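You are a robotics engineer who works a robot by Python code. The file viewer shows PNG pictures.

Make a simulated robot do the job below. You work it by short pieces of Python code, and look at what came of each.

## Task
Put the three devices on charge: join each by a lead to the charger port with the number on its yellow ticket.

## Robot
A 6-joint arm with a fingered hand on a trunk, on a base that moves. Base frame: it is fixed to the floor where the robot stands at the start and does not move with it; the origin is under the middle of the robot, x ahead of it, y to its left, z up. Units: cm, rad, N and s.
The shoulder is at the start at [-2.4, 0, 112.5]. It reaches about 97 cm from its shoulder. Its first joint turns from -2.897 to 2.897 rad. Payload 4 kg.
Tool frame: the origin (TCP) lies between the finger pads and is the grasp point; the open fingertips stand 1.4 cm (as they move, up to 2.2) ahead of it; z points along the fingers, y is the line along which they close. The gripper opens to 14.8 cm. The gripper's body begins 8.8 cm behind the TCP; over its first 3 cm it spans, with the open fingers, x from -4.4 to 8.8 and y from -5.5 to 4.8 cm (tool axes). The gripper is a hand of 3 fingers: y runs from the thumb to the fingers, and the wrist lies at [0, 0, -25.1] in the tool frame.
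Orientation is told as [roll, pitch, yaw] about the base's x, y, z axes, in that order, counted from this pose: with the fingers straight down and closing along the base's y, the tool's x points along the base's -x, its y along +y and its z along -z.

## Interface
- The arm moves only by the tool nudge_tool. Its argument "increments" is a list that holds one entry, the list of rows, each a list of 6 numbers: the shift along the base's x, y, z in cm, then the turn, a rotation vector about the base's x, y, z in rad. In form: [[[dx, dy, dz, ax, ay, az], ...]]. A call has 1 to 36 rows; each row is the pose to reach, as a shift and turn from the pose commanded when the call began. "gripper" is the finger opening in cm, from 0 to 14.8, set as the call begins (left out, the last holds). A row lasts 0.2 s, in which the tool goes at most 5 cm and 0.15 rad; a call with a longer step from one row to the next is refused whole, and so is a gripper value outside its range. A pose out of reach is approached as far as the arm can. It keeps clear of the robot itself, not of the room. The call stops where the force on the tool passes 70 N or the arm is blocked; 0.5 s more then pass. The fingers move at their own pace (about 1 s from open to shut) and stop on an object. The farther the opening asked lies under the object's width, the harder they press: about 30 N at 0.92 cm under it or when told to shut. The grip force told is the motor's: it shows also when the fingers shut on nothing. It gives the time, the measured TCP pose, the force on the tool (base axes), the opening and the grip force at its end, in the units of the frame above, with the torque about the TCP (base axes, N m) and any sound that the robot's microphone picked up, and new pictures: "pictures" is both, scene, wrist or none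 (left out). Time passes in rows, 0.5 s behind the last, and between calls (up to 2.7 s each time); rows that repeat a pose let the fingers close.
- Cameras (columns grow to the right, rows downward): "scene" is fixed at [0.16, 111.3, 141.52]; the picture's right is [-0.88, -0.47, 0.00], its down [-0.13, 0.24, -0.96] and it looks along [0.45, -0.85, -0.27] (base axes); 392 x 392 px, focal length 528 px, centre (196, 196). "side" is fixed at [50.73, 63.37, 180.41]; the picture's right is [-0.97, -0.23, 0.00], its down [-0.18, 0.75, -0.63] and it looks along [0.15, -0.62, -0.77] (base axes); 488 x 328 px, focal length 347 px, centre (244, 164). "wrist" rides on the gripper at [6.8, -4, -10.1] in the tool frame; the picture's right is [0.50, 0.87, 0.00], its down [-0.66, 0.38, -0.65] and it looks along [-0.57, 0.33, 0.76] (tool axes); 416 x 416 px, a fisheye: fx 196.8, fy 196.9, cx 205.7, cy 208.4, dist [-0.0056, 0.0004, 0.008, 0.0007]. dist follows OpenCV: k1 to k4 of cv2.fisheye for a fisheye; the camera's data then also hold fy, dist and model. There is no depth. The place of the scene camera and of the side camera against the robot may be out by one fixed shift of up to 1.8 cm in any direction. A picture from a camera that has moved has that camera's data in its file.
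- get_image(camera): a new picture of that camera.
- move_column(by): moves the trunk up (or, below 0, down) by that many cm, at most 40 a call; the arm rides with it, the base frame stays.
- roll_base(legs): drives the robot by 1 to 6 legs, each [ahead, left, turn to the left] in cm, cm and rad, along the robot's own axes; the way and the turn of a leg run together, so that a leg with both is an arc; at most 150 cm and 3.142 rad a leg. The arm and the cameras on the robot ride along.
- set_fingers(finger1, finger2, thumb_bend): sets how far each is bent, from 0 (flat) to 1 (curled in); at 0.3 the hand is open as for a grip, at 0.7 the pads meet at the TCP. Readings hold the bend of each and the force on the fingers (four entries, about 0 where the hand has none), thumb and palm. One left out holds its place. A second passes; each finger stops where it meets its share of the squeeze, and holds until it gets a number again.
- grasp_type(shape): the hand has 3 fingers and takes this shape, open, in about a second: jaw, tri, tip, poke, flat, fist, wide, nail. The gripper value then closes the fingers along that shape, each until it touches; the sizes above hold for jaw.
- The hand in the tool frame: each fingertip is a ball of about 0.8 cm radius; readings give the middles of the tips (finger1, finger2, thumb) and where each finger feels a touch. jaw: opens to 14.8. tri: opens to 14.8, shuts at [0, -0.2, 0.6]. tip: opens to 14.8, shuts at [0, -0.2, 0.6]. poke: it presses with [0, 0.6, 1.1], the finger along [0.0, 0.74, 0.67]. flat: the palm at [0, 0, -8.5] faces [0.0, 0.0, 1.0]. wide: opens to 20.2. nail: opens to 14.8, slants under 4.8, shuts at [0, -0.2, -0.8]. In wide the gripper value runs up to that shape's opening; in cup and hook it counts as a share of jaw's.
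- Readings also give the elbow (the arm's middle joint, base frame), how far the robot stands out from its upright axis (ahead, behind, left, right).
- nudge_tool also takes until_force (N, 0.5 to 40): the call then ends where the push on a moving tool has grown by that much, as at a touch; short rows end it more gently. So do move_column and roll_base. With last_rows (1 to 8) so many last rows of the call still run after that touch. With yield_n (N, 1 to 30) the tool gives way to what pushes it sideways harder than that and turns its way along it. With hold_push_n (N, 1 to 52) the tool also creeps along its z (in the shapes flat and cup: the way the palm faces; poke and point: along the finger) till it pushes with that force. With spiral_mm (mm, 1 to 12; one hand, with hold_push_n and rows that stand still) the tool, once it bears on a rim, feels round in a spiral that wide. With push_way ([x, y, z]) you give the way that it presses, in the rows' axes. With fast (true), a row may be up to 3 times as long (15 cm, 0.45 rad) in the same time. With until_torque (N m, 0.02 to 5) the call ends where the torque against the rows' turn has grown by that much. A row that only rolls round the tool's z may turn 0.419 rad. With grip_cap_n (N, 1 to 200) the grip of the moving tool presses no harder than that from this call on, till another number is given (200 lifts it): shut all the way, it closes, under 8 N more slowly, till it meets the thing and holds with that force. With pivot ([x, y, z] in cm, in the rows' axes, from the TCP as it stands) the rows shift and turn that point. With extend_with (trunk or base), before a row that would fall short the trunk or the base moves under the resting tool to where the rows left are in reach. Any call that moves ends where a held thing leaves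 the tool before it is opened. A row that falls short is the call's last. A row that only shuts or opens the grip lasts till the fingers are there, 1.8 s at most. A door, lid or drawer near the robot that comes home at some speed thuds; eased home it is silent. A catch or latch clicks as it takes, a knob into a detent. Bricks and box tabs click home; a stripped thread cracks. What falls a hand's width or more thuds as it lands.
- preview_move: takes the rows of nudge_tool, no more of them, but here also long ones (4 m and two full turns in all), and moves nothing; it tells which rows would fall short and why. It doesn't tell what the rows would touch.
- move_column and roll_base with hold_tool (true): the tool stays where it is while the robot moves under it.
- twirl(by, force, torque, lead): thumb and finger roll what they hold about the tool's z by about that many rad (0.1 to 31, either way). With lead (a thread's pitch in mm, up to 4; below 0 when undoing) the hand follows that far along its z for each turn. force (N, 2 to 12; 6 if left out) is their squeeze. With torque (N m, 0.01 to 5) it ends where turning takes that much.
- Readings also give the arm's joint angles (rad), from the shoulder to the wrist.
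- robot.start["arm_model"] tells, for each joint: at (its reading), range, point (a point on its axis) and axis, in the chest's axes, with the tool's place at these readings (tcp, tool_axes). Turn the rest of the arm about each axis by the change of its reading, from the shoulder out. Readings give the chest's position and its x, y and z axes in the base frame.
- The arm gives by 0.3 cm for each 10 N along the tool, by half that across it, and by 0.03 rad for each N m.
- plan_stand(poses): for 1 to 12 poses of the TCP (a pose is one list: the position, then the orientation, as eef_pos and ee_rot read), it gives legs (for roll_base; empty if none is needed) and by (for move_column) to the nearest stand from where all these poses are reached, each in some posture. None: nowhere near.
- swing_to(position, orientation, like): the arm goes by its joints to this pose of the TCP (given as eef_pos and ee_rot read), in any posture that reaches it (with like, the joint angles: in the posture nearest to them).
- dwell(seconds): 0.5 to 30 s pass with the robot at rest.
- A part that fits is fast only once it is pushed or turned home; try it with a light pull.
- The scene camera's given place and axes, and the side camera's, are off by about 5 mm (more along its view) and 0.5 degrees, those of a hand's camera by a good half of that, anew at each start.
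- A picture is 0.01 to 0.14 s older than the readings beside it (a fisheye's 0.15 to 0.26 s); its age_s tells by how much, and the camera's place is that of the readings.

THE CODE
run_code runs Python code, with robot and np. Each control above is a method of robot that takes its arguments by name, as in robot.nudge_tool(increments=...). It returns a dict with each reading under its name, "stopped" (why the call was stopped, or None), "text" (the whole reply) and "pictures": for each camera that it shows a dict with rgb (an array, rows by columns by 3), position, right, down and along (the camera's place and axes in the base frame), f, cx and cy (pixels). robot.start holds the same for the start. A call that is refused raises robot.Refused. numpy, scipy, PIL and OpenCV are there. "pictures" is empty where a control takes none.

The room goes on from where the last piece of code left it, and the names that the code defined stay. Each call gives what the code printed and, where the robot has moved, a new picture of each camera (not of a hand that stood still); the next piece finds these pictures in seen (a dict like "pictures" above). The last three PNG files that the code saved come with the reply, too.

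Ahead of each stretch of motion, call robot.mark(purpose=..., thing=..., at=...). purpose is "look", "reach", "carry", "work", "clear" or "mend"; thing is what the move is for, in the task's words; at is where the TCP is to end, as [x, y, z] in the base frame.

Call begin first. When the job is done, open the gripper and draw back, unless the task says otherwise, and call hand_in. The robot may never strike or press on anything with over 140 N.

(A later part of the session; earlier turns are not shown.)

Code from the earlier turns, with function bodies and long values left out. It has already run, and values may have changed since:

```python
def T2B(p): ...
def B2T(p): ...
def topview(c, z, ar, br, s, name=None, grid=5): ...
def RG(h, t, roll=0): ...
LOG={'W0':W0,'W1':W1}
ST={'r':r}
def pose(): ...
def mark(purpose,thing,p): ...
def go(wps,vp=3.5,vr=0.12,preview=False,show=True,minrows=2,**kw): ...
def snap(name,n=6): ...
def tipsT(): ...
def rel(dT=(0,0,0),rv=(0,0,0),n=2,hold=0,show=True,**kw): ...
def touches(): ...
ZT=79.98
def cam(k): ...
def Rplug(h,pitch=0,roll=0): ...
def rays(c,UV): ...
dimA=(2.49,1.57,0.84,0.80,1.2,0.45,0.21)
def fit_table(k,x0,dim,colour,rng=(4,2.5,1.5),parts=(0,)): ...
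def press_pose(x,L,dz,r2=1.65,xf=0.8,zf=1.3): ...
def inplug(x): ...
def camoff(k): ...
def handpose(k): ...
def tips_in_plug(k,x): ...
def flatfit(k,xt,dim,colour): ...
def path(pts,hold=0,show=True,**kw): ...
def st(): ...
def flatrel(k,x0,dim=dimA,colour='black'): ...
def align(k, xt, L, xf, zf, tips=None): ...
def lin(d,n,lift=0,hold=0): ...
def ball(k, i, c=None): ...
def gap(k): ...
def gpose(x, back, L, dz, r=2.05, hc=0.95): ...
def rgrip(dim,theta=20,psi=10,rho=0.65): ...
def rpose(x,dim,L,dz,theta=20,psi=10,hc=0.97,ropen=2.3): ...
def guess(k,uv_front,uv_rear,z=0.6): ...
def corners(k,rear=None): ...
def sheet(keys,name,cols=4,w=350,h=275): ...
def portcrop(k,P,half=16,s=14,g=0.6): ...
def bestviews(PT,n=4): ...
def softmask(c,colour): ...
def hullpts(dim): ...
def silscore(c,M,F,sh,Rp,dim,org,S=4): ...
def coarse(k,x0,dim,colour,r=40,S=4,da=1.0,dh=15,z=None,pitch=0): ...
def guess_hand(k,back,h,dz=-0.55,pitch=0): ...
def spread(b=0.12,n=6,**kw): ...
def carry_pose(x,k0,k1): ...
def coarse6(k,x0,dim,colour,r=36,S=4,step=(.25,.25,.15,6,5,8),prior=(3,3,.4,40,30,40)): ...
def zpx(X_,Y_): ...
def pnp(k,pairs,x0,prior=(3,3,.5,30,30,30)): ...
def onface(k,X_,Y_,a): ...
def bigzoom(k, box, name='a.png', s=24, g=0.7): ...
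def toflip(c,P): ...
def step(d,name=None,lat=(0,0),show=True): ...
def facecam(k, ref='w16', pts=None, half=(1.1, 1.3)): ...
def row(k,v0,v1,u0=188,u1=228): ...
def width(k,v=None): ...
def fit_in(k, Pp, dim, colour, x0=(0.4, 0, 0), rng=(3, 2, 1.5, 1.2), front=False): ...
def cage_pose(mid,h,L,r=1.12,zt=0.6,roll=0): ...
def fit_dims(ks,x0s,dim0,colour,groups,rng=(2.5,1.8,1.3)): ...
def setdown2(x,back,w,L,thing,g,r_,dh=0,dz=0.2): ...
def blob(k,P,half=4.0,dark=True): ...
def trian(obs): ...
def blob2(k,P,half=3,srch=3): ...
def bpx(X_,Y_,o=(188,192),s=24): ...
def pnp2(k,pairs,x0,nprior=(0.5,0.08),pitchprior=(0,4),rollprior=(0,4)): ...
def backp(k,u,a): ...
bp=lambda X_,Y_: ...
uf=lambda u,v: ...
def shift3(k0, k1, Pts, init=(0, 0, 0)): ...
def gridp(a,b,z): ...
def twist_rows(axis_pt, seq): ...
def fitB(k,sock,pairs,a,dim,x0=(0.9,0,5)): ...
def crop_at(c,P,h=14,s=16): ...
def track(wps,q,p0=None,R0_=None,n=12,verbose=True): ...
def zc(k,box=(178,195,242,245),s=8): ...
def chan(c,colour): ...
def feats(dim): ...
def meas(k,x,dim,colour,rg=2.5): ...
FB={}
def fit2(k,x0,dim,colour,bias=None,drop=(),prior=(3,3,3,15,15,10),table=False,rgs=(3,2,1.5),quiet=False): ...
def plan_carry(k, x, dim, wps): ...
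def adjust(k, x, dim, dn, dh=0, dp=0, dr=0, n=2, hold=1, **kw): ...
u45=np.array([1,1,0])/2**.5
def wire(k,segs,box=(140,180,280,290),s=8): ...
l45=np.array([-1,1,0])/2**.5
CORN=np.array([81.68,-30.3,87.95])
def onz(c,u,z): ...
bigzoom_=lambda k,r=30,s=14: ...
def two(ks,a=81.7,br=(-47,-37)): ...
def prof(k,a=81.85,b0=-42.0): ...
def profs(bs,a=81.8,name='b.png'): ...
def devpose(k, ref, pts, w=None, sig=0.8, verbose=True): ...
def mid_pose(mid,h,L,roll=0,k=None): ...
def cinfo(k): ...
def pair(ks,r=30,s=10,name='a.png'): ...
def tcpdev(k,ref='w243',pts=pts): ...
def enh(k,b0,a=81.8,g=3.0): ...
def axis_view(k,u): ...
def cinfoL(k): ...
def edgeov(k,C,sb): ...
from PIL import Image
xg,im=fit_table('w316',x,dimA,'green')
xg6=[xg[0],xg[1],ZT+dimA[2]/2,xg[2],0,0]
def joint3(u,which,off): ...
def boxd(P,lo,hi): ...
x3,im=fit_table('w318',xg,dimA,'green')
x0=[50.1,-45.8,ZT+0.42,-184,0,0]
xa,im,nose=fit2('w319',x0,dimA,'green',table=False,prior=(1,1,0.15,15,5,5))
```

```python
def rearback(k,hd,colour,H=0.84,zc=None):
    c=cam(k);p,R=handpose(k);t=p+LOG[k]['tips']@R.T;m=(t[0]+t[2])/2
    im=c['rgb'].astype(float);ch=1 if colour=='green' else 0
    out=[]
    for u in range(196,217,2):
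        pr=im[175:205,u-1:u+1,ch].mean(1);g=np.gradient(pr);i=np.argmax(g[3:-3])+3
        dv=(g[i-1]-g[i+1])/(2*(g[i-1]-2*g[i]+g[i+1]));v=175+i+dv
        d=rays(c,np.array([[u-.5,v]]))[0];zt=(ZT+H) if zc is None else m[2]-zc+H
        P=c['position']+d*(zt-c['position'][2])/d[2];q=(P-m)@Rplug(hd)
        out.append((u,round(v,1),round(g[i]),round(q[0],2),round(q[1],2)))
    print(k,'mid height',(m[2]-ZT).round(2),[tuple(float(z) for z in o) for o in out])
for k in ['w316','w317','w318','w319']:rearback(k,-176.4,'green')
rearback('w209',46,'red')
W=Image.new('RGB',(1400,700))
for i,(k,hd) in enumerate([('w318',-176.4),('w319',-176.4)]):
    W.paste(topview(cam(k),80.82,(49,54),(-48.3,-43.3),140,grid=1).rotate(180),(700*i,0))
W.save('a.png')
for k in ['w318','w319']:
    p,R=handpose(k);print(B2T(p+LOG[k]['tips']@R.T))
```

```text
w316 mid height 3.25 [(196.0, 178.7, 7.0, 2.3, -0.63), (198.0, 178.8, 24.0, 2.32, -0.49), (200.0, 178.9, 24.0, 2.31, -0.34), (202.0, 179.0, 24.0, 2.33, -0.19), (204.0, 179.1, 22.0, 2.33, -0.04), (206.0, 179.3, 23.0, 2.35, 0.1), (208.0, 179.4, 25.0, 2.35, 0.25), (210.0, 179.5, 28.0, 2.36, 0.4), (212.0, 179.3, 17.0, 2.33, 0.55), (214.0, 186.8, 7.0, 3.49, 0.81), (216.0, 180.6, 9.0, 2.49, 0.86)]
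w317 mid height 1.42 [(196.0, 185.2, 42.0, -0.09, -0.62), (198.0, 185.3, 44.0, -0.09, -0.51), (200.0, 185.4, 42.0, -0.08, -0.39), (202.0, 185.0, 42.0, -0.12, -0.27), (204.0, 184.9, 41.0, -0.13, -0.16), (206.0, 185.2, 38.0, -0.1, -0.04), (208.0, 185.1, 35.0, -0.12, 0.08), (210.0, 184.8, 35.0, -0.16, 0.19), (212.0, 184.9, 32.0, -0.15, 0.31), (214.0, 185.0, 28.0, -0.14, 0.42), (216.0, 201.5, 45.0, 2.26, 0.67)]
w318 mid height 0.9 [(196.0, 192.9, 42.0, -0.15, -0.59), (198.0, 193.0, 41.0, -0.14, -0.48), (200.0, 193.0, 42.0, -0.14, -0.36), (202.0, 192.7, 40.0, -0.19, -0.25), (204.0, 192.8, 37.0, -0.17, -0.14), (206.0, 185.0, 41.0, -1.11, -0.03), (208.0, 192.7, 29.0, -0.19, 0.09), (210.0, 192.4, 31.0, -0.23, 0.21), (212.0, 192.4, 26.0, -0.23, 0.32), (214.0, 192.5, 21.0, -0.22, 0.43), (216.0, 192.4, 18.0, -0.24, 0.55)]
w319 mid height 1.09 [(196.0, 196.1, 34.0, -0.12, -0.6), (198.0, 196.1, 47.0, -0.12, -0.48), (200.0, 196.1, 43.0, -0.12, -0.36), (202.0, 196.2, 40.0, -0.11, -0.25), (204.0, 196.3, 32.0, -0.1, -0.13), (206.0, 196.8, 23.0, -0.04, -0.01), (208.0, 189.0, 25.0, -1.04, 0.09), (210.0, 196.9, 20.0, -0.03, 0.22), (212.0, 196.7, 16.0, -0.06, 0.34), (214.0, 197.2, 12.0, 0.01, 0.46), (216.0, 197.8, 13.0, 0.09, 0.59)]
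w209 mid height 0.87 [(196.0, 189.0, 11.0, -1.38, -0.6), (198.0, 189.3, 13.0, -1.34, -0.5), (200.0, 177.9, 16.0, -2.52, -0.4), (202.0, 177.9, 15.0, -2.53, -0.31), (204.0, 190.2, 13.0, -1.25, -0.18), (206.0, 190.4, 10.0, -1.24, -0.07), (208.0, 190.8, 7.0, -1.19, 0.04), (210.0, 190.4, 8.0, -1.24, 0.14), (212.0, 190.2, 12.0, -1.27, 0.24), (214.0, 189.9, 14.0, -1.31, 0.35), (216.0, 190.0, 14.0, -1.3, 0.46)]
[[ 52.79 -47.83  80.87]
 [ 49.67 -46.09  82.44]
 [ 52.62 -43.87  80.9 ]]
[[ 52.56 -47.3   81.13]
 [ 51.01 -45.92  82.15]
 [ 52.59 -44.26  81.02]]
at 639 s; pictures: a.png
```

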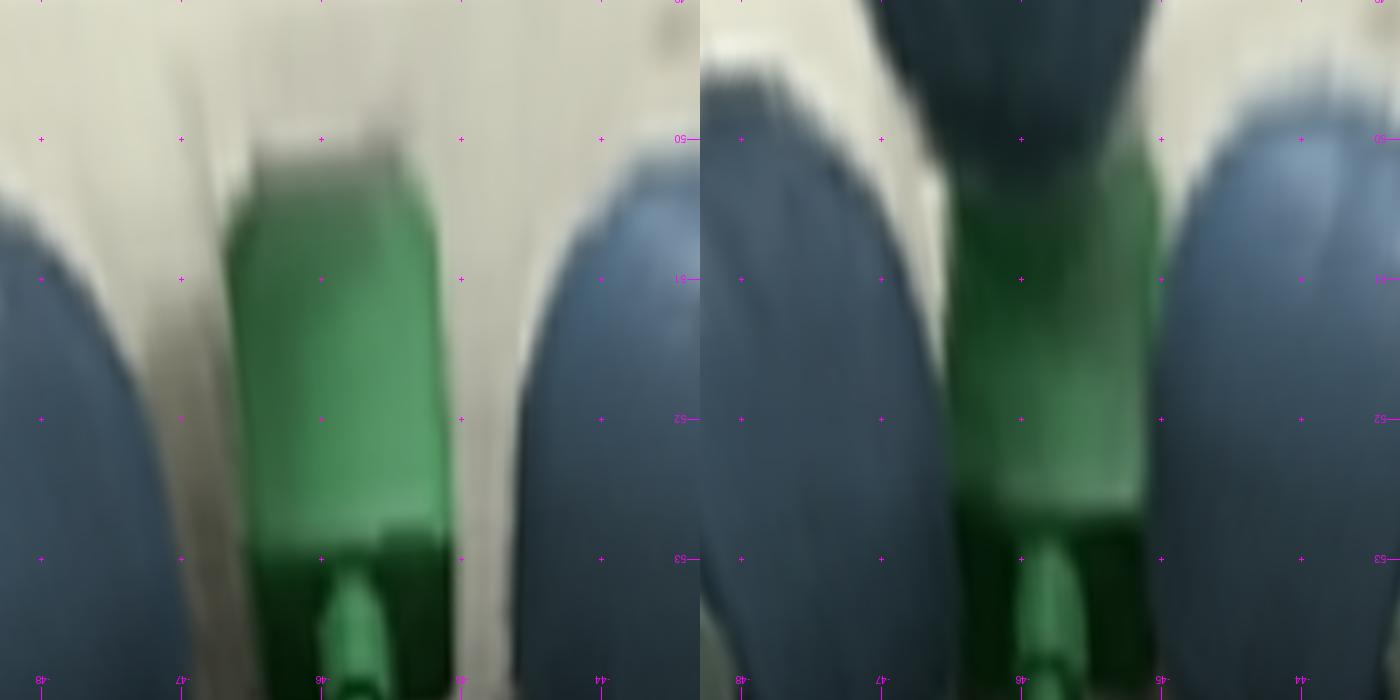

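```python
print(ST['r']['gripper_width'])
mark('mend','green lead, big plug: pinch 0.3 cm farther forward',pose()[0]+T2B([-0.3,0,0]))
r=path([[0,0,0.1],[-0.1,0,0.2],[-0.3,-0.02,0.17]],hold=1,gripper=2.55,grip_cap_n=30)
print(tipsT(),touches())
snap('w320')
rearback('w320',-176.4,'green')
x4,im=fit_table('w320',[50.3,-45.9,-180],dimA,'green');im.save('a.png')
print(tips_in_plug('w320',[x4[0],x4[1],ZT+dimA[2]/2,x4[2],0,0]))
pair(['w318','w319','w320'],r=30,s=8,name='b.png')
```

```text
1.61
t 640.4 stop None TCP_T [ 51.34 -45.77  80.59] rot [0.246, -0.407, 2.968] F_T [-0.86 -0.34  3.  ] tq [0.01, -0.06, 0.03]
   bend [0.69, 0.72, 0.56] ff [0.8, 0.1, 0.0, 0.1, 1.5, 0.0] tips [[1.73, 1.2, -0.74], [-1.36, 0.72, -1.13], [-0.06, -2.1, -0.92]] gf 0.1 q [0.386, 0.457, 0.0, 1.595, -0.124, 1.314, 1.684]
    {'touch': [[2.18, 0.96, -0.16], None, [0.43, -2.35, -0.24]], "joints allow a turn about the tool's z of": [1.222, -4.538]}
[[ 52.6  -47.6   80.83]
 [ 50.48 -45.78  82.3 ]
 [ 52.52 -43.84  80.96]] [[52.79, -47.6, 80.08], None, [52.7, -43.86, 80.11]]
w320 mid height 0.85 [(196.0, 194.0, 40.0, -0.48, -0.6), (198.0, 194.0, 41.0, -0.48, -0.49), (200.0, 193.8, 42.0, -0.51, -0.38), (202.0, 193.5, 45.0, -0.55, -0.26), (204.0, 193.6, 42.0, -0.53, -0.15), (206.0, 193.7, 38.0, -0.54, -0.04), (208.0, 193.6, 34.0, -0.55, 0.07), (210.0, 193.6, 29.0, -0.55, 0.18), (212.0, 193.6, 23.0, -0.55, 0.29), (214.0, 193.5, 18.0, -0.57, 0.4), (216.0, 193.6, 16.0, -0.56, 0.51)]
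w320 shoulder,heading [  50.34  -45.81 -178.51] rms 0.55 53
[[-2.04  2.01  0.37]
 [ 0.03  0.13  1.83]
 [-2.06 -1.75  0.5 ]]
at 640 s; pictures: scene, wrist, side, a.png, b.png
```

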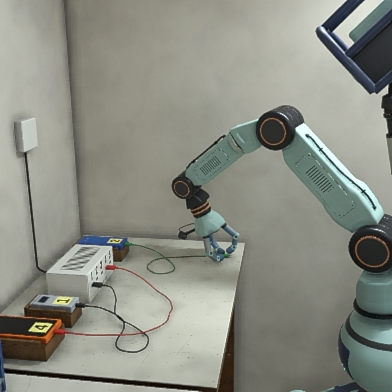

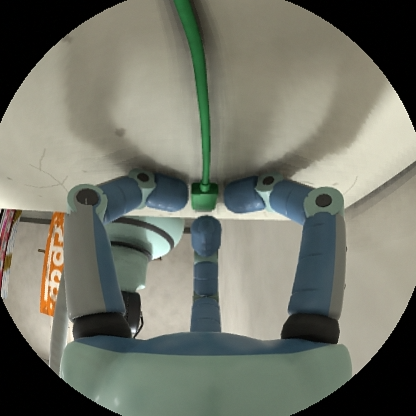

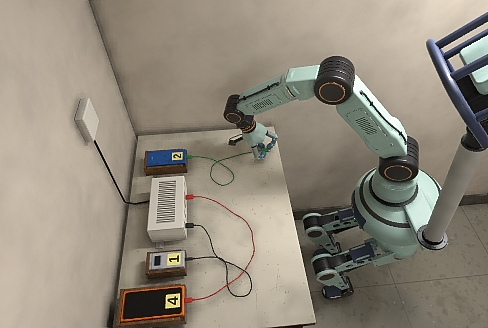

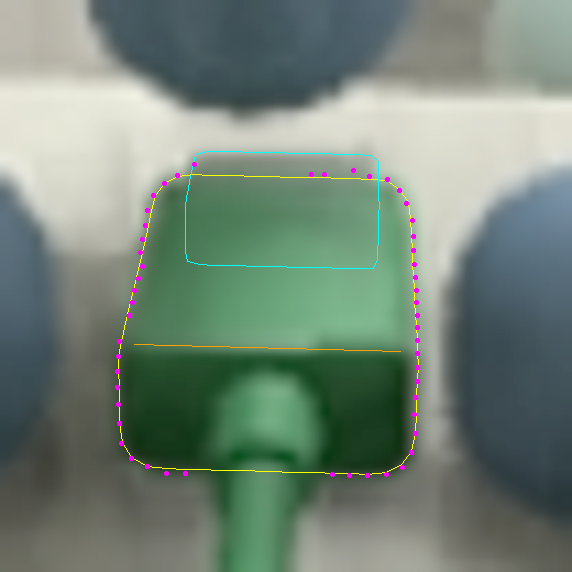

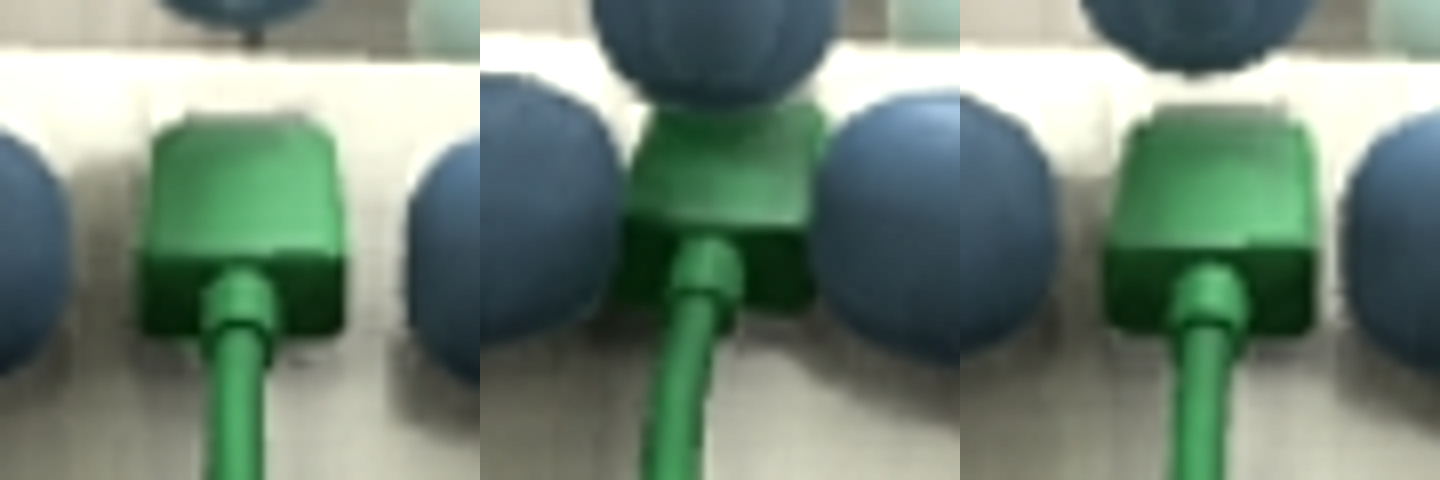

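```python
mark('reach','green lead, big plug',pose()[0])
r=path([[0,0.08,0]],hold=5,gripper=1.1,grip_cap_n=5,hold_push_n=3,push_way=[0,0,-1])
print(tipsT(),touches());st()
snap('w321');rearback('w321',-176.4,'green')
pair(['w319','w321','w209'],r=30,s=8,name='a.png')
```

```text
t 642.1 stop None TCP_T [ 51.21 -45.62  80.45] rot [0.244, -0.407, 2.968] F_T [-1.17  0.3   3.1 ] tq [0.06, -0.03, 0.01]
   bend [0.71, 0.74, 0.58] ff [5.2, 0.0, 0.0, 0.0, 6.8, 0.0] tips [[1.31, 0.89, -0.79], [-0.87, 0.51, -1.05], [0.01, -1.66, -0.83]] gf 4.8 q [0.384, 0.456, 0.0, 1.6, -0.124, 1.311, 1.686]
    {'mean force': [0.2, 0.53, 2.21], 'touch': [[1.21, 0.44, -0.33], None, [0.4, -1.32, -0.34]], "joints allow a turn about the tool's z of": [1.222, -4.712]}
[[ 52.28 -46.98  80.83]
 [ 50.79 -45.67  81.84]
 [ 52.24 -44.12  80.82]] [[52.16, -46.55, 80.36], None, [52.2, -44.61, 80.3]]
   dist 2.86 r [1.58 1.01 1.66] n0 [-0.1  -0.45  0.46] n2 [0.39 0.34 0.49]
w321 mid height 0.89 [(196.0, 195.2, 32.0, -0.56, -0.57), (198.0, 195.2, 35.0, -0.55, -0.46), (200.0, 195.4, 32.0, -0.53, -0.35), (202.0, 195.7, 34.0, -0.49, -0.24), (204.0, 195.8, 32.0, -0.48, -0.12), (206.0, 187.1, 22.0, -1.54, -0.02), (208.0, 187.8, 24.0, -1.47, 0.09), (210.0, 187.8, 17.0, -1.47, 0.19), (212.0, 194.9, 13.0, -0.61, 0.33), (214.0, 196.4, 9.0, -0.42, 0.45), (216.0, 196.0, 13.0, -0.47, 0.56)]
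at 642 s; pictures: scene, wrist, side, a.png
```

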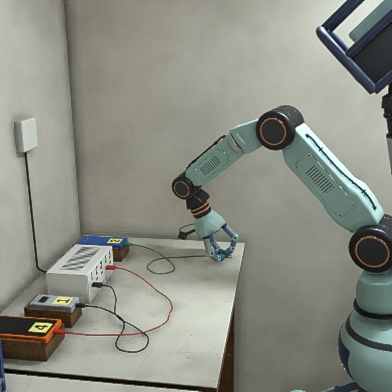

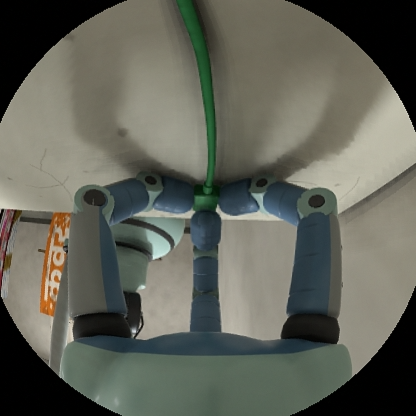

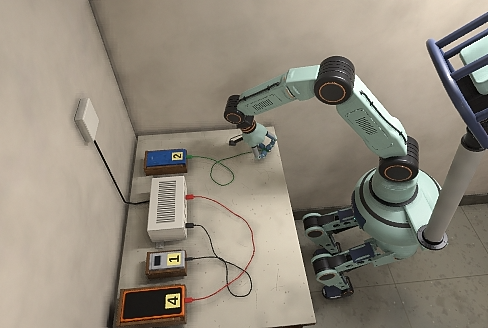

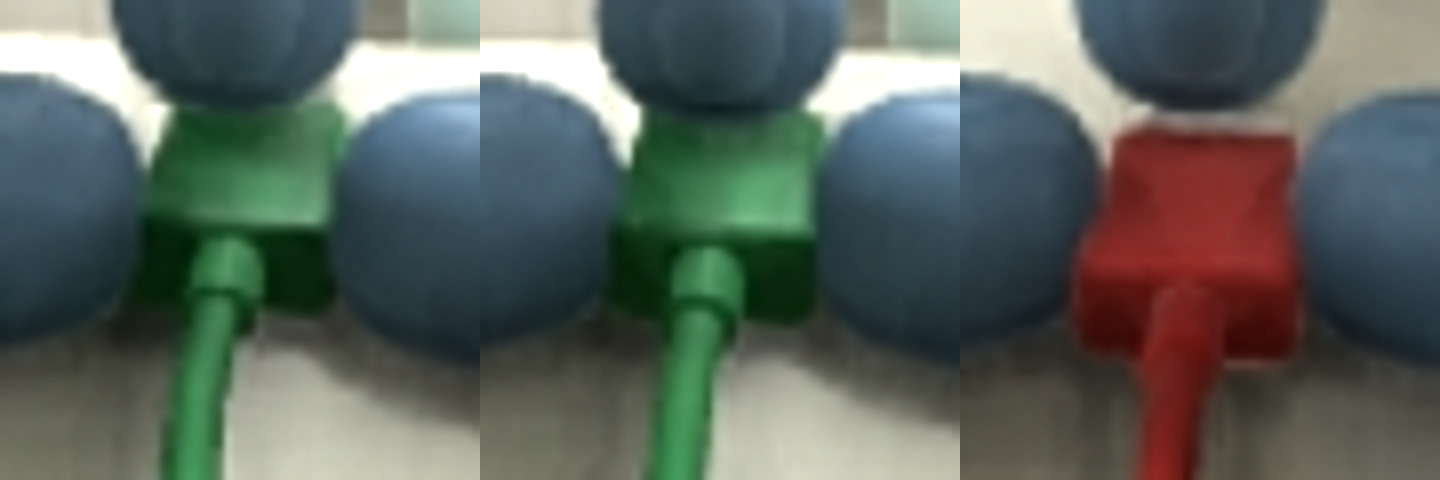

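```python
mark('carry','green lead, big plug to charger port 2',mid_pose(CORN+[0,0,1.6],45,27)[0])
r=path([[0,0,0.5],[0,0,1.2],[0.1,0,2.0],[0.3,0,2.6]])
print(tipsT(),touches());st()
snap('w322')
pair(['w321','w322','w210'],r=30,s=8,name='a.png')
```

```text
t 643.2 stop None TCP_T [ 51.59 -45.75  83.08] rot [0.245, -0.403, 2.967] F_T [ 0.53 -0.29  0.2 ] tq [-0.02, 0.01, 0.01]
   bend [0.71, 0.74, 0.58] ff [3.5, 0.1, 0.0, 0.0, 3.5, 0.0] tips [[1.43, 0.86, -0.88], [-0.87, 0.51, -1.05], [0.04, -1.65, -0.88]] gf 2.9 q [0.386, 0.428, 0.0, 1.566, -0.124, 1.372, 1.677]
    {'touch': [[1.14, 0.25, -0.34], None, [0.39, -1.21, -0.4]], "joints allow a turn about the tool's z of": [1.222, -4.538]}
[[ 52.8  -47.14  83.5 ]
 [ 51.17 -45.79  84.47]
 [ 52.66 -44.27  83.48]] [[52.56, -46.48, 82.99], None, [52.55, -44.84, 83.01]]
   dist 2.87 r [1.67 1.01 1.65] n0 [-0.29 -0.61  0.54] n2 [0.35 0.44 0.48]
at 643 s; pictures: scene, wrist, side, a.png
```

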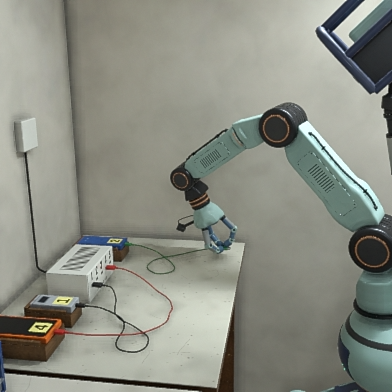

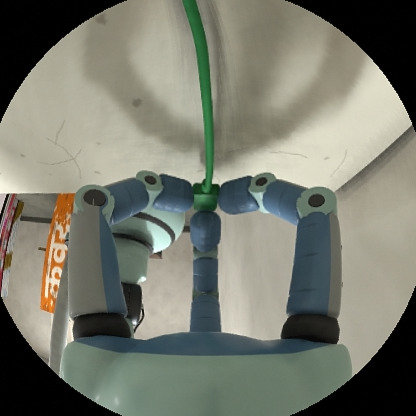

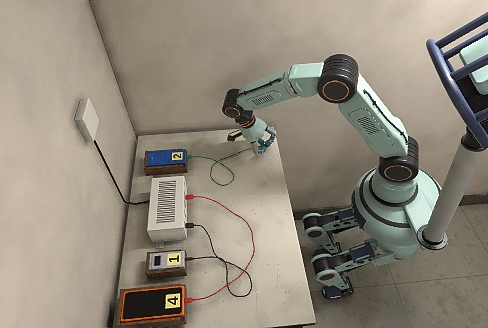

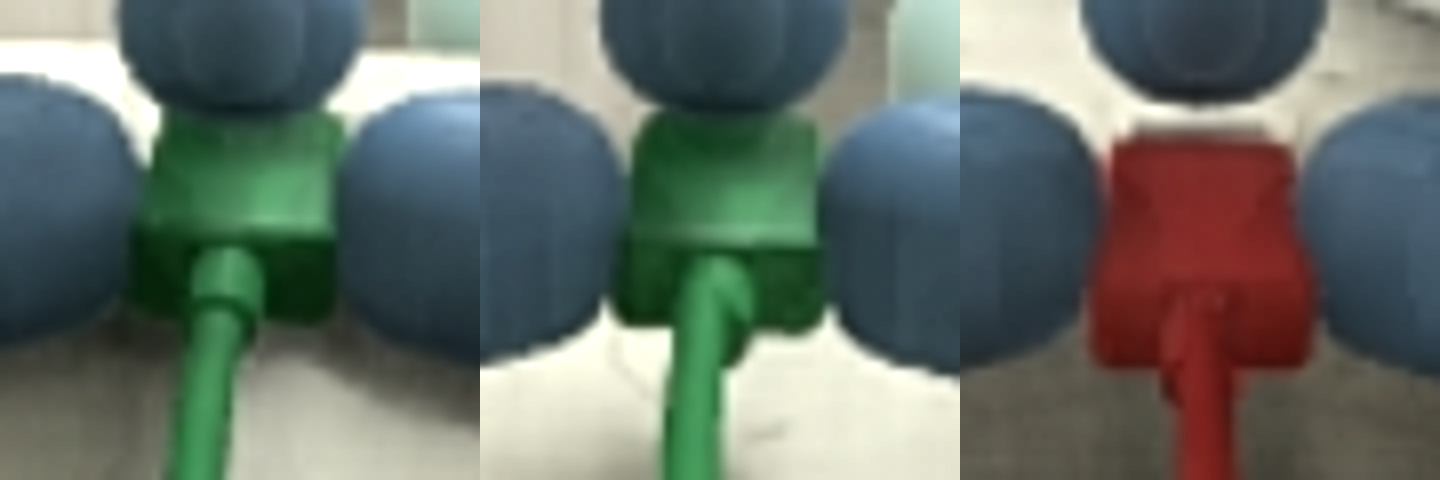

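```python
w1=[(T2B([53,-42,86]),RG(-135,27)),(T2B([58,-36,88]),RG(-65,27))]
pC,RC=mid_pose(CORN+[0,0,1.7]-0.1*u45,47,27)
w2=[(T2B([66,-33.5,90]),RG(-10,27)),(T2B([77,-33,91]),RG(36,27)),(pC,RC)]
track(w1+w2,np.array(ST['r']['joint angles']))
go(w1,vp=2.5,vr=0.11,preview=True)
r=go(w1,vp=2.5,vr=0.11)
snap('w323')
pair(['w322','w323'],r=30,s=8,name='a.png')
```

```text
[ 53. -42.  86.] [ 0.18  0.26  1.74 -0.37  1.22  1.3 ] err 0.00 min|q5| 1.22 max step 0.03
[ 58. -36.  88.] [ 0.01  0.04  2.02 -0.64  0.75  0.52] err 0.00 min|q5| 0.75 max step 0.09
[ 66.  -33.5  90. ] [ 0.16  0.06  1.93  0.05  0.47 -1.06] err 0.00 min|q5| 0.46 max step 0.18
[ 77. -33.  91.] [ 0.27  0.41  1.33  0.53  0.94 -2.2 ] err 0.00 min|q5| 0.49 max step 0.14
[ 82.4 -29.6  89.2] [ 0.21  0.62  1.    0.5   1.1  -2.26] err 0.00 min|q5| 0.95 max step 0.03
20 every row is in reach
fingertips at the last pose, as now bent (base frame): [[66.8, -13.3, 88.3], [66.8, -15.4, 89.3], [64.6, -15.3, 88.2]]
t 647.5 stop None TCP_T [ 57.92 -35.91  87.94] rot [0.255, -0.409, -1.381] F_T [-0.04 -0.41  0.  ] tq [-0.06, 0.0, 0.02]
   bend [0.71, 0.74, 0.58] ff [3.3, 0.0, 0.0, 0.0, 3.3, 0.0] tips [[1.43, 0.86, -0.88], [-0.87, 0.51, -1.05], [0.04, -1.65, -0.88]] gf 2.6 q [0.003, 0.037, 0.0, 2.028, -0.651, 0.75, 0.541]
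    {'touch': [[1.08, 0.13, -0.35], None, [0.42, -1.13, -0.38]], "joints allow a turn about the tool's z of": [2.443, -3.491]}
at 647 s; pictures: scene, wrist, side, a.png
```

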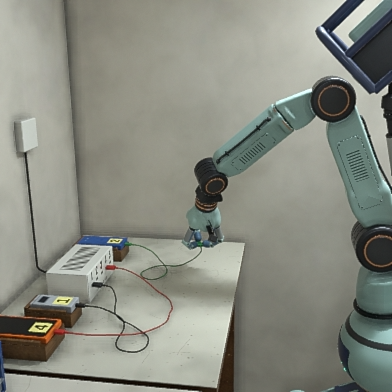

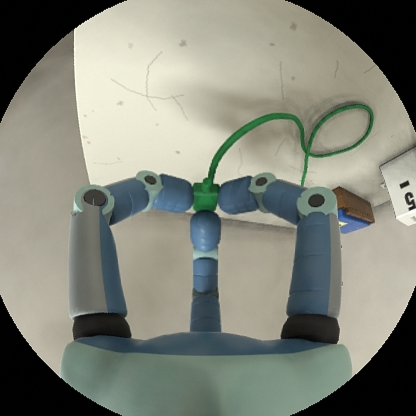

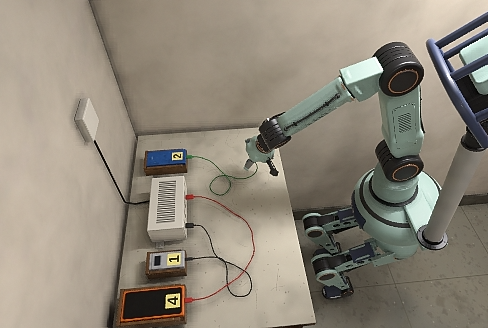

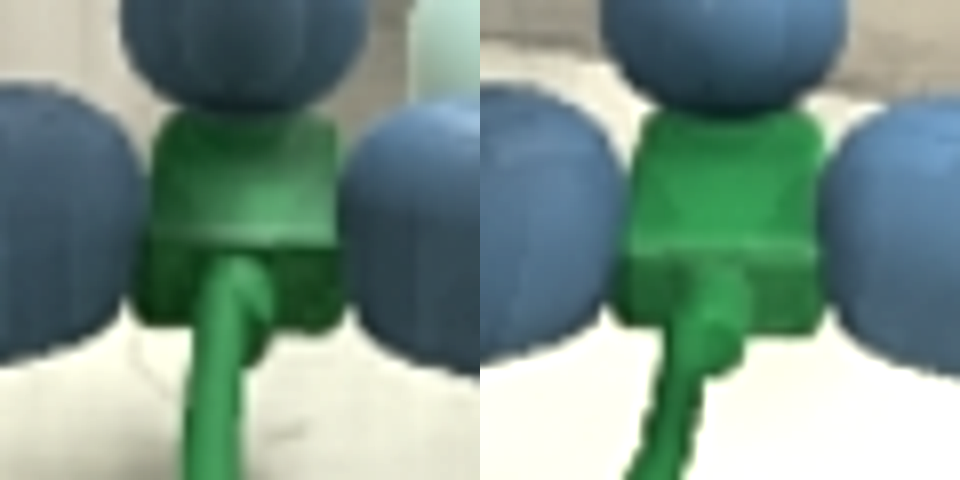

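```python
pC,RC=mid_pose(CORN+[0,0,1.7]+0.1*u45,47,27)
w2=[(T2B([66,-33.5,90]),RG(-10,27)),(T2B([77,-33,90.6]),RG(36,27)),(pC,RC)]
go(w2,vp=2.5,vr=0.11,preview=True)
r=go(w2,vp=2.5,vr=0.11)
snap('w324');cinfo('w324');cinfo('w211');cinfo('w212');cinfo('w213')
W=Image.new('RGB',(1800,700))
for i,k in enumerate(['w324','w211','w212']):W.paste(edgeov(k,CORN,1),(600*i,0))
W.save('a.png')
pair(['w323','w324','w211'],r=30,s=8,name='b.png')
```

```text
21 every row is in reach
fingertips at the last pose, as now bent (base frame): [[85.9, -1.2, 89.6], [87.8, -0.4, 90.6], [88.5, -2.5, 89.6]]
t 652.1 stop None TCP_T [ 82.38 -29.41  89.35] rot [0.242, -0.405, 0.579] F_T [0.44 0.06 0.1 ] tq [-0.01, 0.01, 0.02]
   bend [0.71, 0.74, 0.58] ff [3.0, 0.1, 0.1, 0.0, 3.0, 0.1] tips [[1.43, 0.86, -0.88], [-0.87, 0.51, -1.05], [0.04, -1.65, -0.88]] gf 2.9 q [0.204, 0.618, 0.0, 1.002, 0.494, 1.094, -2.25]
    {'touch': [[1.16, 0.3, -0.45], None, [0.44, -1.18, -0.32]], "joints allow a turn about the tool's z of": [5.236, -0.698]}
w324 [ 81.44 -30.06  89.7 ] along -0.0 left 0.33 up 1.75 2.87
w211 [ 81.75 -29.98  89.31] along 0.27 left 0.18 up 1.36 2.92
w212 [ 81.6  -30.33  88.54] along -0.08 left 0.03 up 0.59 2.73
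w213 [ 81.73 -30.28  89.41] along 0.05 left -0.02 up 1.46 2.76
at 652 s; pictures: scene, wrist, side, a.png, b.png
```

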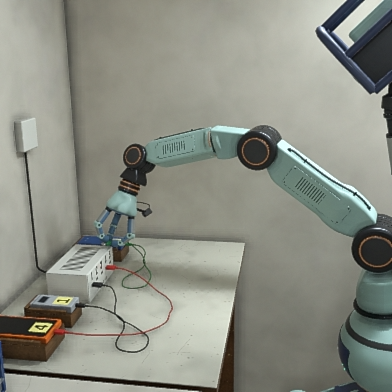

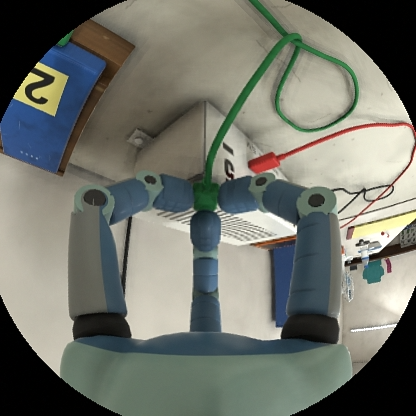

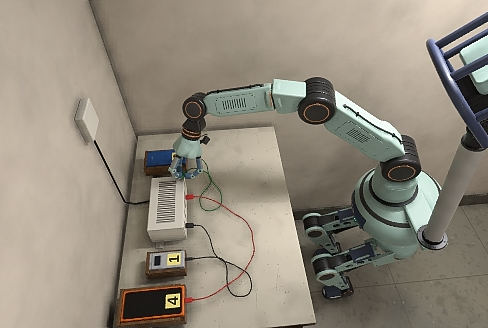

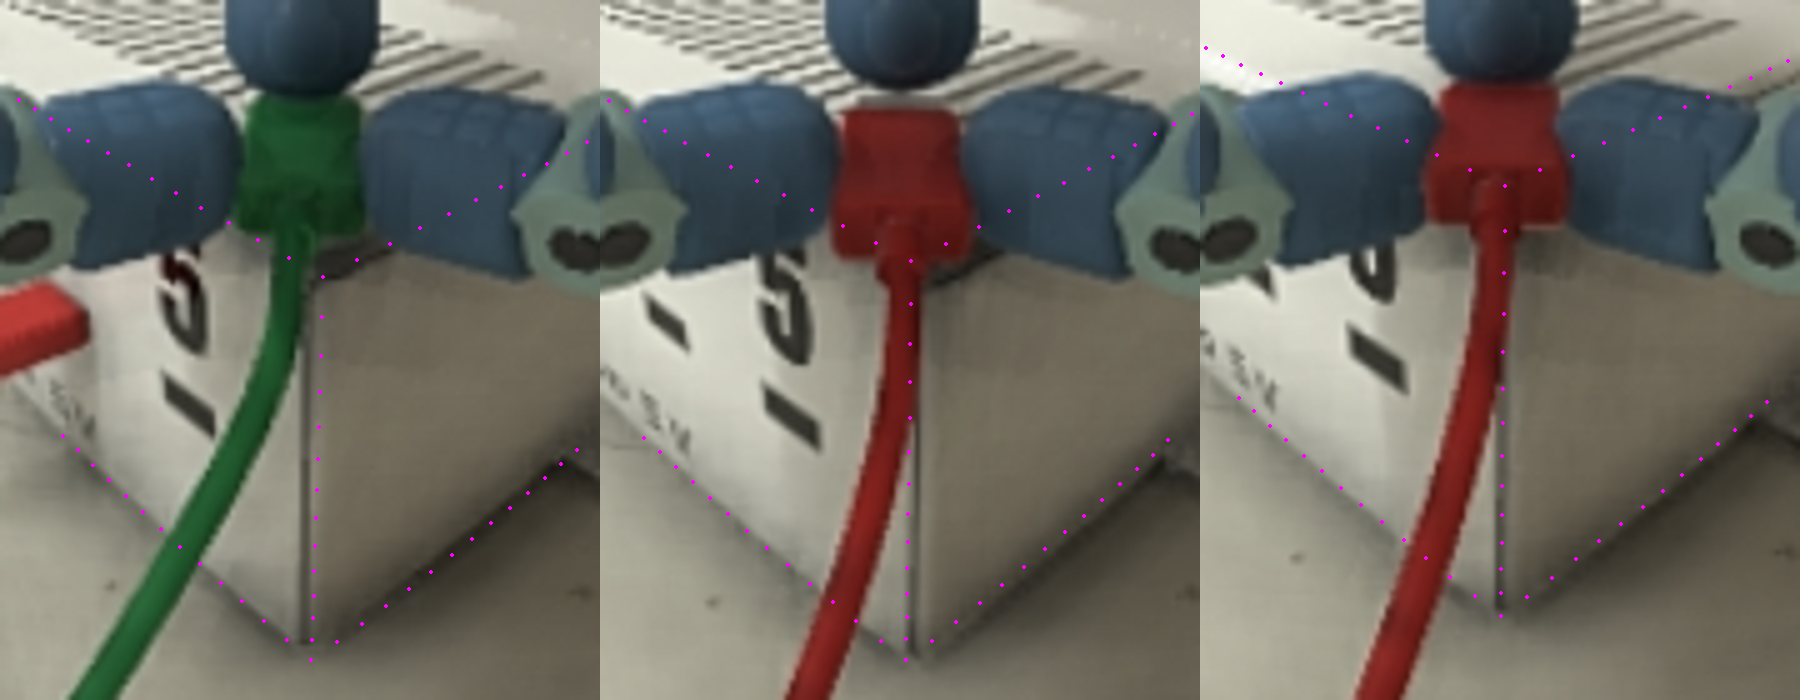

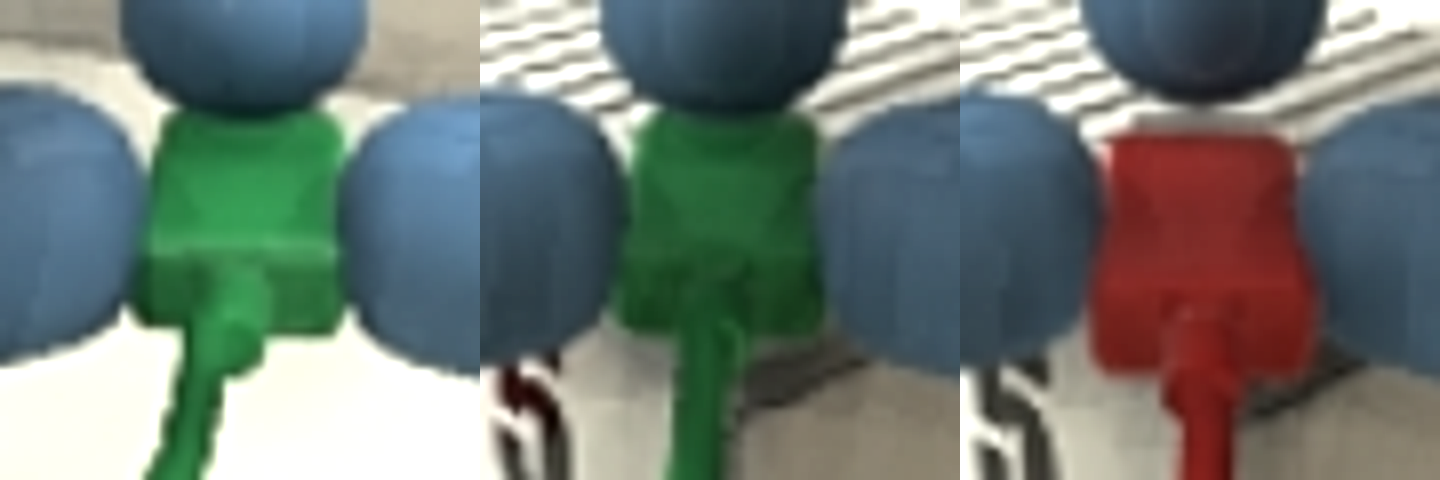

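```python
mark('work','green lead, big plug: seat it in the pinch on the charger top',pose()[0]+T2B([0.3,0.05,-1.2]))
v=lambda al,le,up:al*u45+le*l45+np.array([0,0,up])
r=path([v(.12,-.15,-.35),v(.18,-.17,-.65),v(.22,-.17,-.87),v(.26,-.17,-1.05)],hold=1)
print(tipsT(),touches());st()
snap('w325');cinfo('w325')
W=Image.new('RGB',(1200,700))
for i,k in enumerate(['w325','w212']):W.paste(edgeov(k,CORN,1),(600*i,0))
W.save('a.png')
pair(['w324','w325','w212'],r=30,s=8,name='b.png')
```

```text
t 653.6 stop None TCP_T [ 82.74 -29.36  88.25] rot [0.24, -0.407, 0.58] F_T [ 0.63 -0.32  3.1 ] tq [-0.01, -0.01, -0.03]
   bend [0.71, 0.74, 0.58] ff [4.6, 1.9, 0.0, 0.0, 5.1, 0.0] tips [[1.43, 0.86, -0.88], [-0.83, 0.57, -1.08], [-0.04, -1.66, -0.86]] gf 5.2 q [0.202, 0.634, 0.0, 1.002, 0.497, 1.079, -2.255]
    {'touch': [[1.1, 0.34, -0.46], [-0.15, 0.49, -0.26], [0.28, -1.04, -0.35]], "joints allow a turn about the tool's z of": [5.236, -0.698]}
[[ 80.9  -29.18  88.66]
 [ 82.95 -29.    89.67]
 [ 83.05 -31.16  88.67]] [[81.5, -29.45, 88.3], [82.63, -28.96, 88.65], [82.72, -30.5, 88.22]]
   dist 2.92 r [1.67 1.01 1.66] n0 [-0.33 -0.52  0.42] n2 [0.32 0.62 0.51]
w325 [ 81.93 -30.06  88.86] along 0.34 left -0.01 up 0.91 2.92
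at 654 s; pictures: scene, wrist, side, a.png, b.png
```

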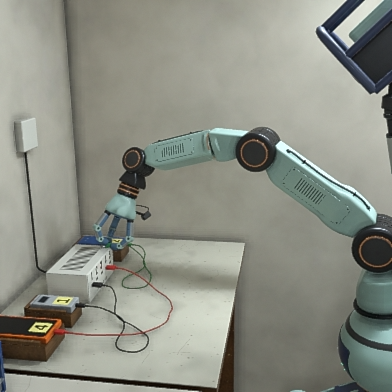

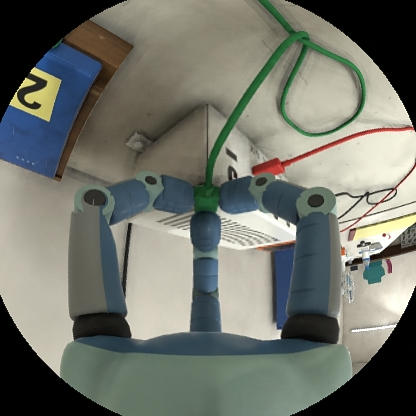

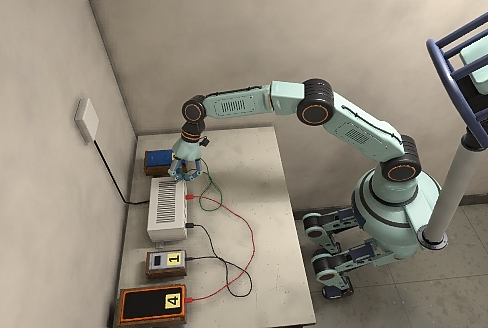

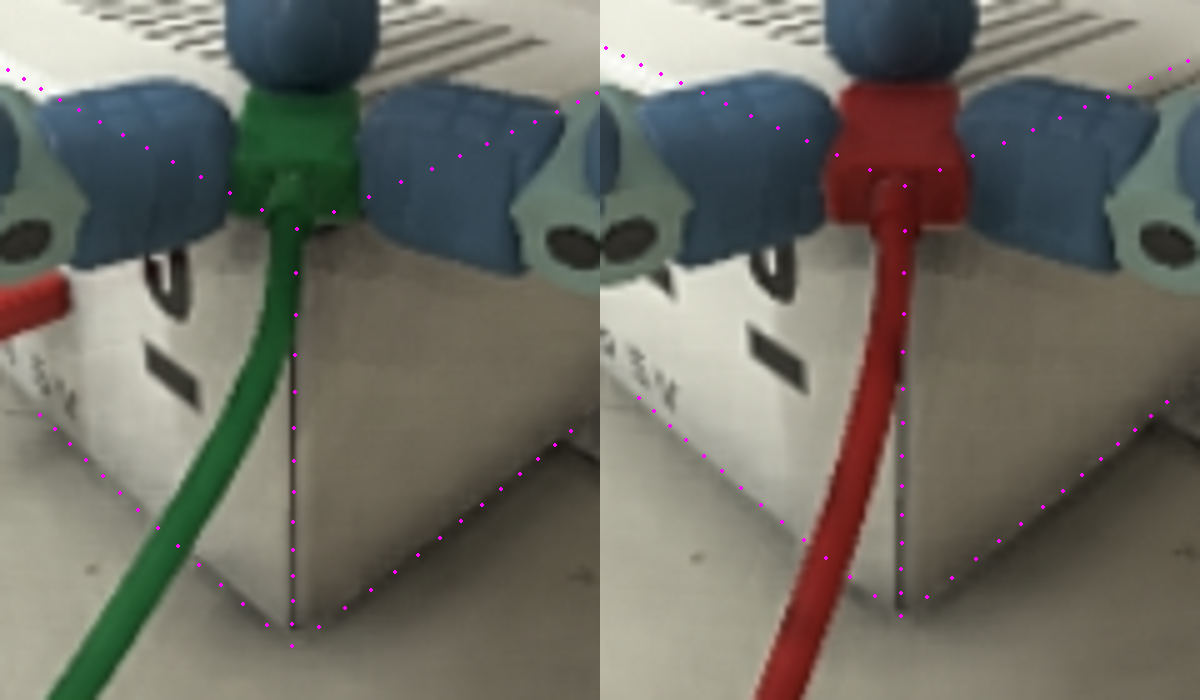

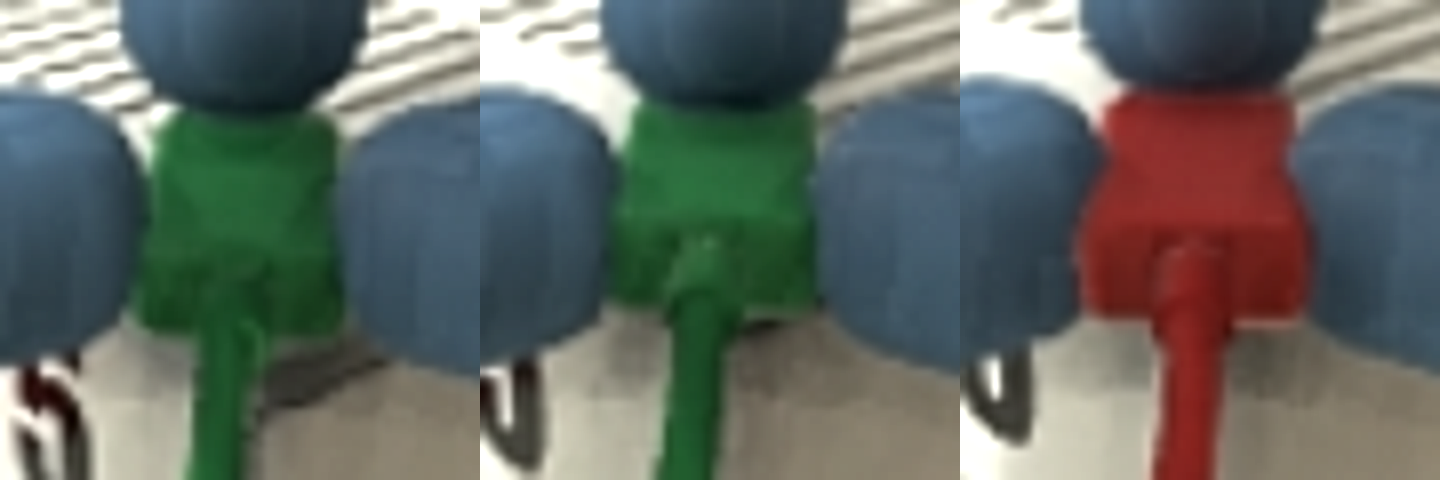

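```python
r=path([v(0,0.02,-.2),v(0,0.03,-.36)],hold=1)
print(tipsT(),touches());st()
snap('w326');cinfo('w326')
pair(['w325','w326','w212'],r=30,s=8,name='b.png')
```

```text
t 654.3 stop None TCP_T [ 82.74 -29.38  88.2 ] rot [0.239, -0.408, 0.578] F_T [-0.74 -1.54  8.5 ] tq [-0.03, 0.02, 0.0]
   bend [0.71, 0.75, 0.58] ff [8.9, 4.5, 0.0, 0.1, 6.9, 0.1] tips [[1.43, 0.86, -0.88], [-0.83, 0.55, -1.13], [0.0, -1.62, -0.79]] gf 5.1 q [0.201, 0.635, 0.0, 1.0, 0.497, 1.077, -2.257]
    {'touch': [[1.05, 0.36, -0.24], [-0.22, 0.35, -0.43], [0.42, -1.18, -0.27]], "joints allow a turn about the tool's z of": [5.236, -0.698]}
[[ 80.91 -29.19  88.6 ]
 [ 82.94 -29.05  89.66]
 [ 83.02 -31.12  88.55]] [[81.61, -29.36, 88.08], [82.69, -29.14, 88.75], [82.67, -30.64, 88.02]]
   dist 2.86 r [1.67 1.   1.62] n0 [-0.38 -0.5   0.64] n2 [0.42 0.44 0.52]
w326 [ 81.96 -30.17  88.67] along 0.29 left -0.1 up 0.72 2.86
at 654 s; pictures: scene, wrist, side, b.png
```

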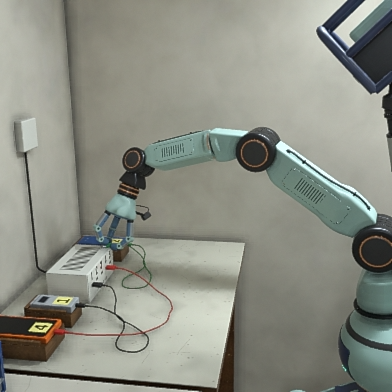

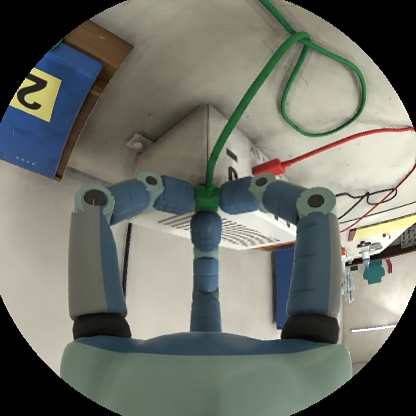

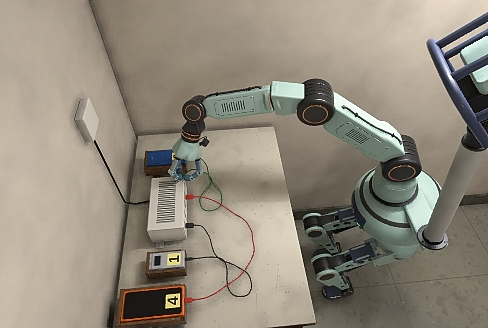

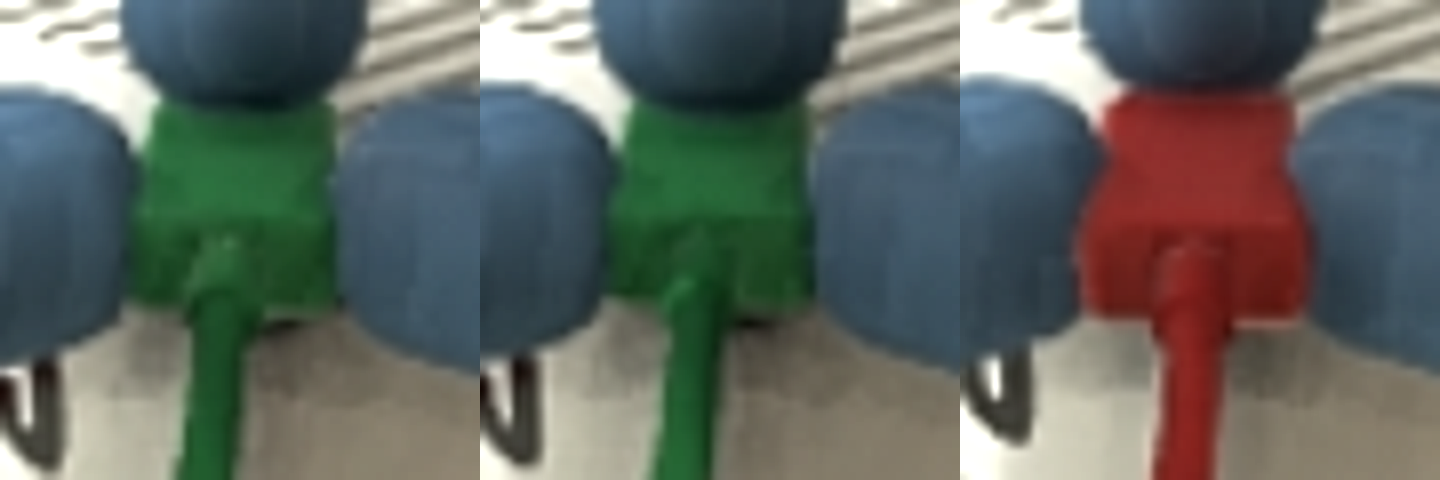

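```python
r=path([v(-0.03,0,.4),v(-.18,0.03,.6),v(-.32,0.05,.5),v(-.33,0.05,.15),v(-.31,0.05,-.1)],hold=1)
print(tipsT(),touches());st()
snap('w327');cinfo('w327')
pair(['w326','w327','w212'],r=30,s=8,name='b.png')
W=Image.new('RGB',(1200,700))
for i,k in enumerate(['w327','w212']):W.paste(edgeov(k,CORN,1),(600*i,0))
W.save('a.png')
```

```text
t 655.7 stop None TCP_T [ 82.59 -29.6   88.29] rot [0.24, -0.41, 0.579] F_T [ 1.05  0.59 10.2 ] tq [0.0, 0.01, -0.01]
   bend [0.71, 0.74, 0.59] ff [6.0, 9.7, 0.0, 0.0, 5.7, 0.1] tips [[1.23, 0.94, -0.73], [-0.92, 0.51, -1.04], [0.0, -1.62, -0.79]] gf 5.1 q [0.206, 0.627, 0.0, 1.018, 0.504, 1.068, -2.269]
    {'touch': [[1.02, 0.25, -0.5], [-0.28, 0.45, -0.55], [0.27, -1.07, -0.58]], "joints allow a turn about the tool's z of": [5.236, -0.698]}
[[ 80.96 -29.25  88.65]
 [ 82.91 -29.26  89.69]
 [ 82.87 -31.34  88.64]] [[81.44, -29.76, 88.38], [82.52, -29.3, 88.99], [82.52, -30.83, 88.47]]
   dist 2.84 r [1.55 1.05 1.62] n0 [-0.21 -0.69  0.23] n2 [0.27 0.55 0.21]
w327 [ 81.76 -30.2   88.55] along 0.13 left 0.01 up 0.6 2.84
at 656 s; pictures: scene, wrist, side, b.png, a.png
```

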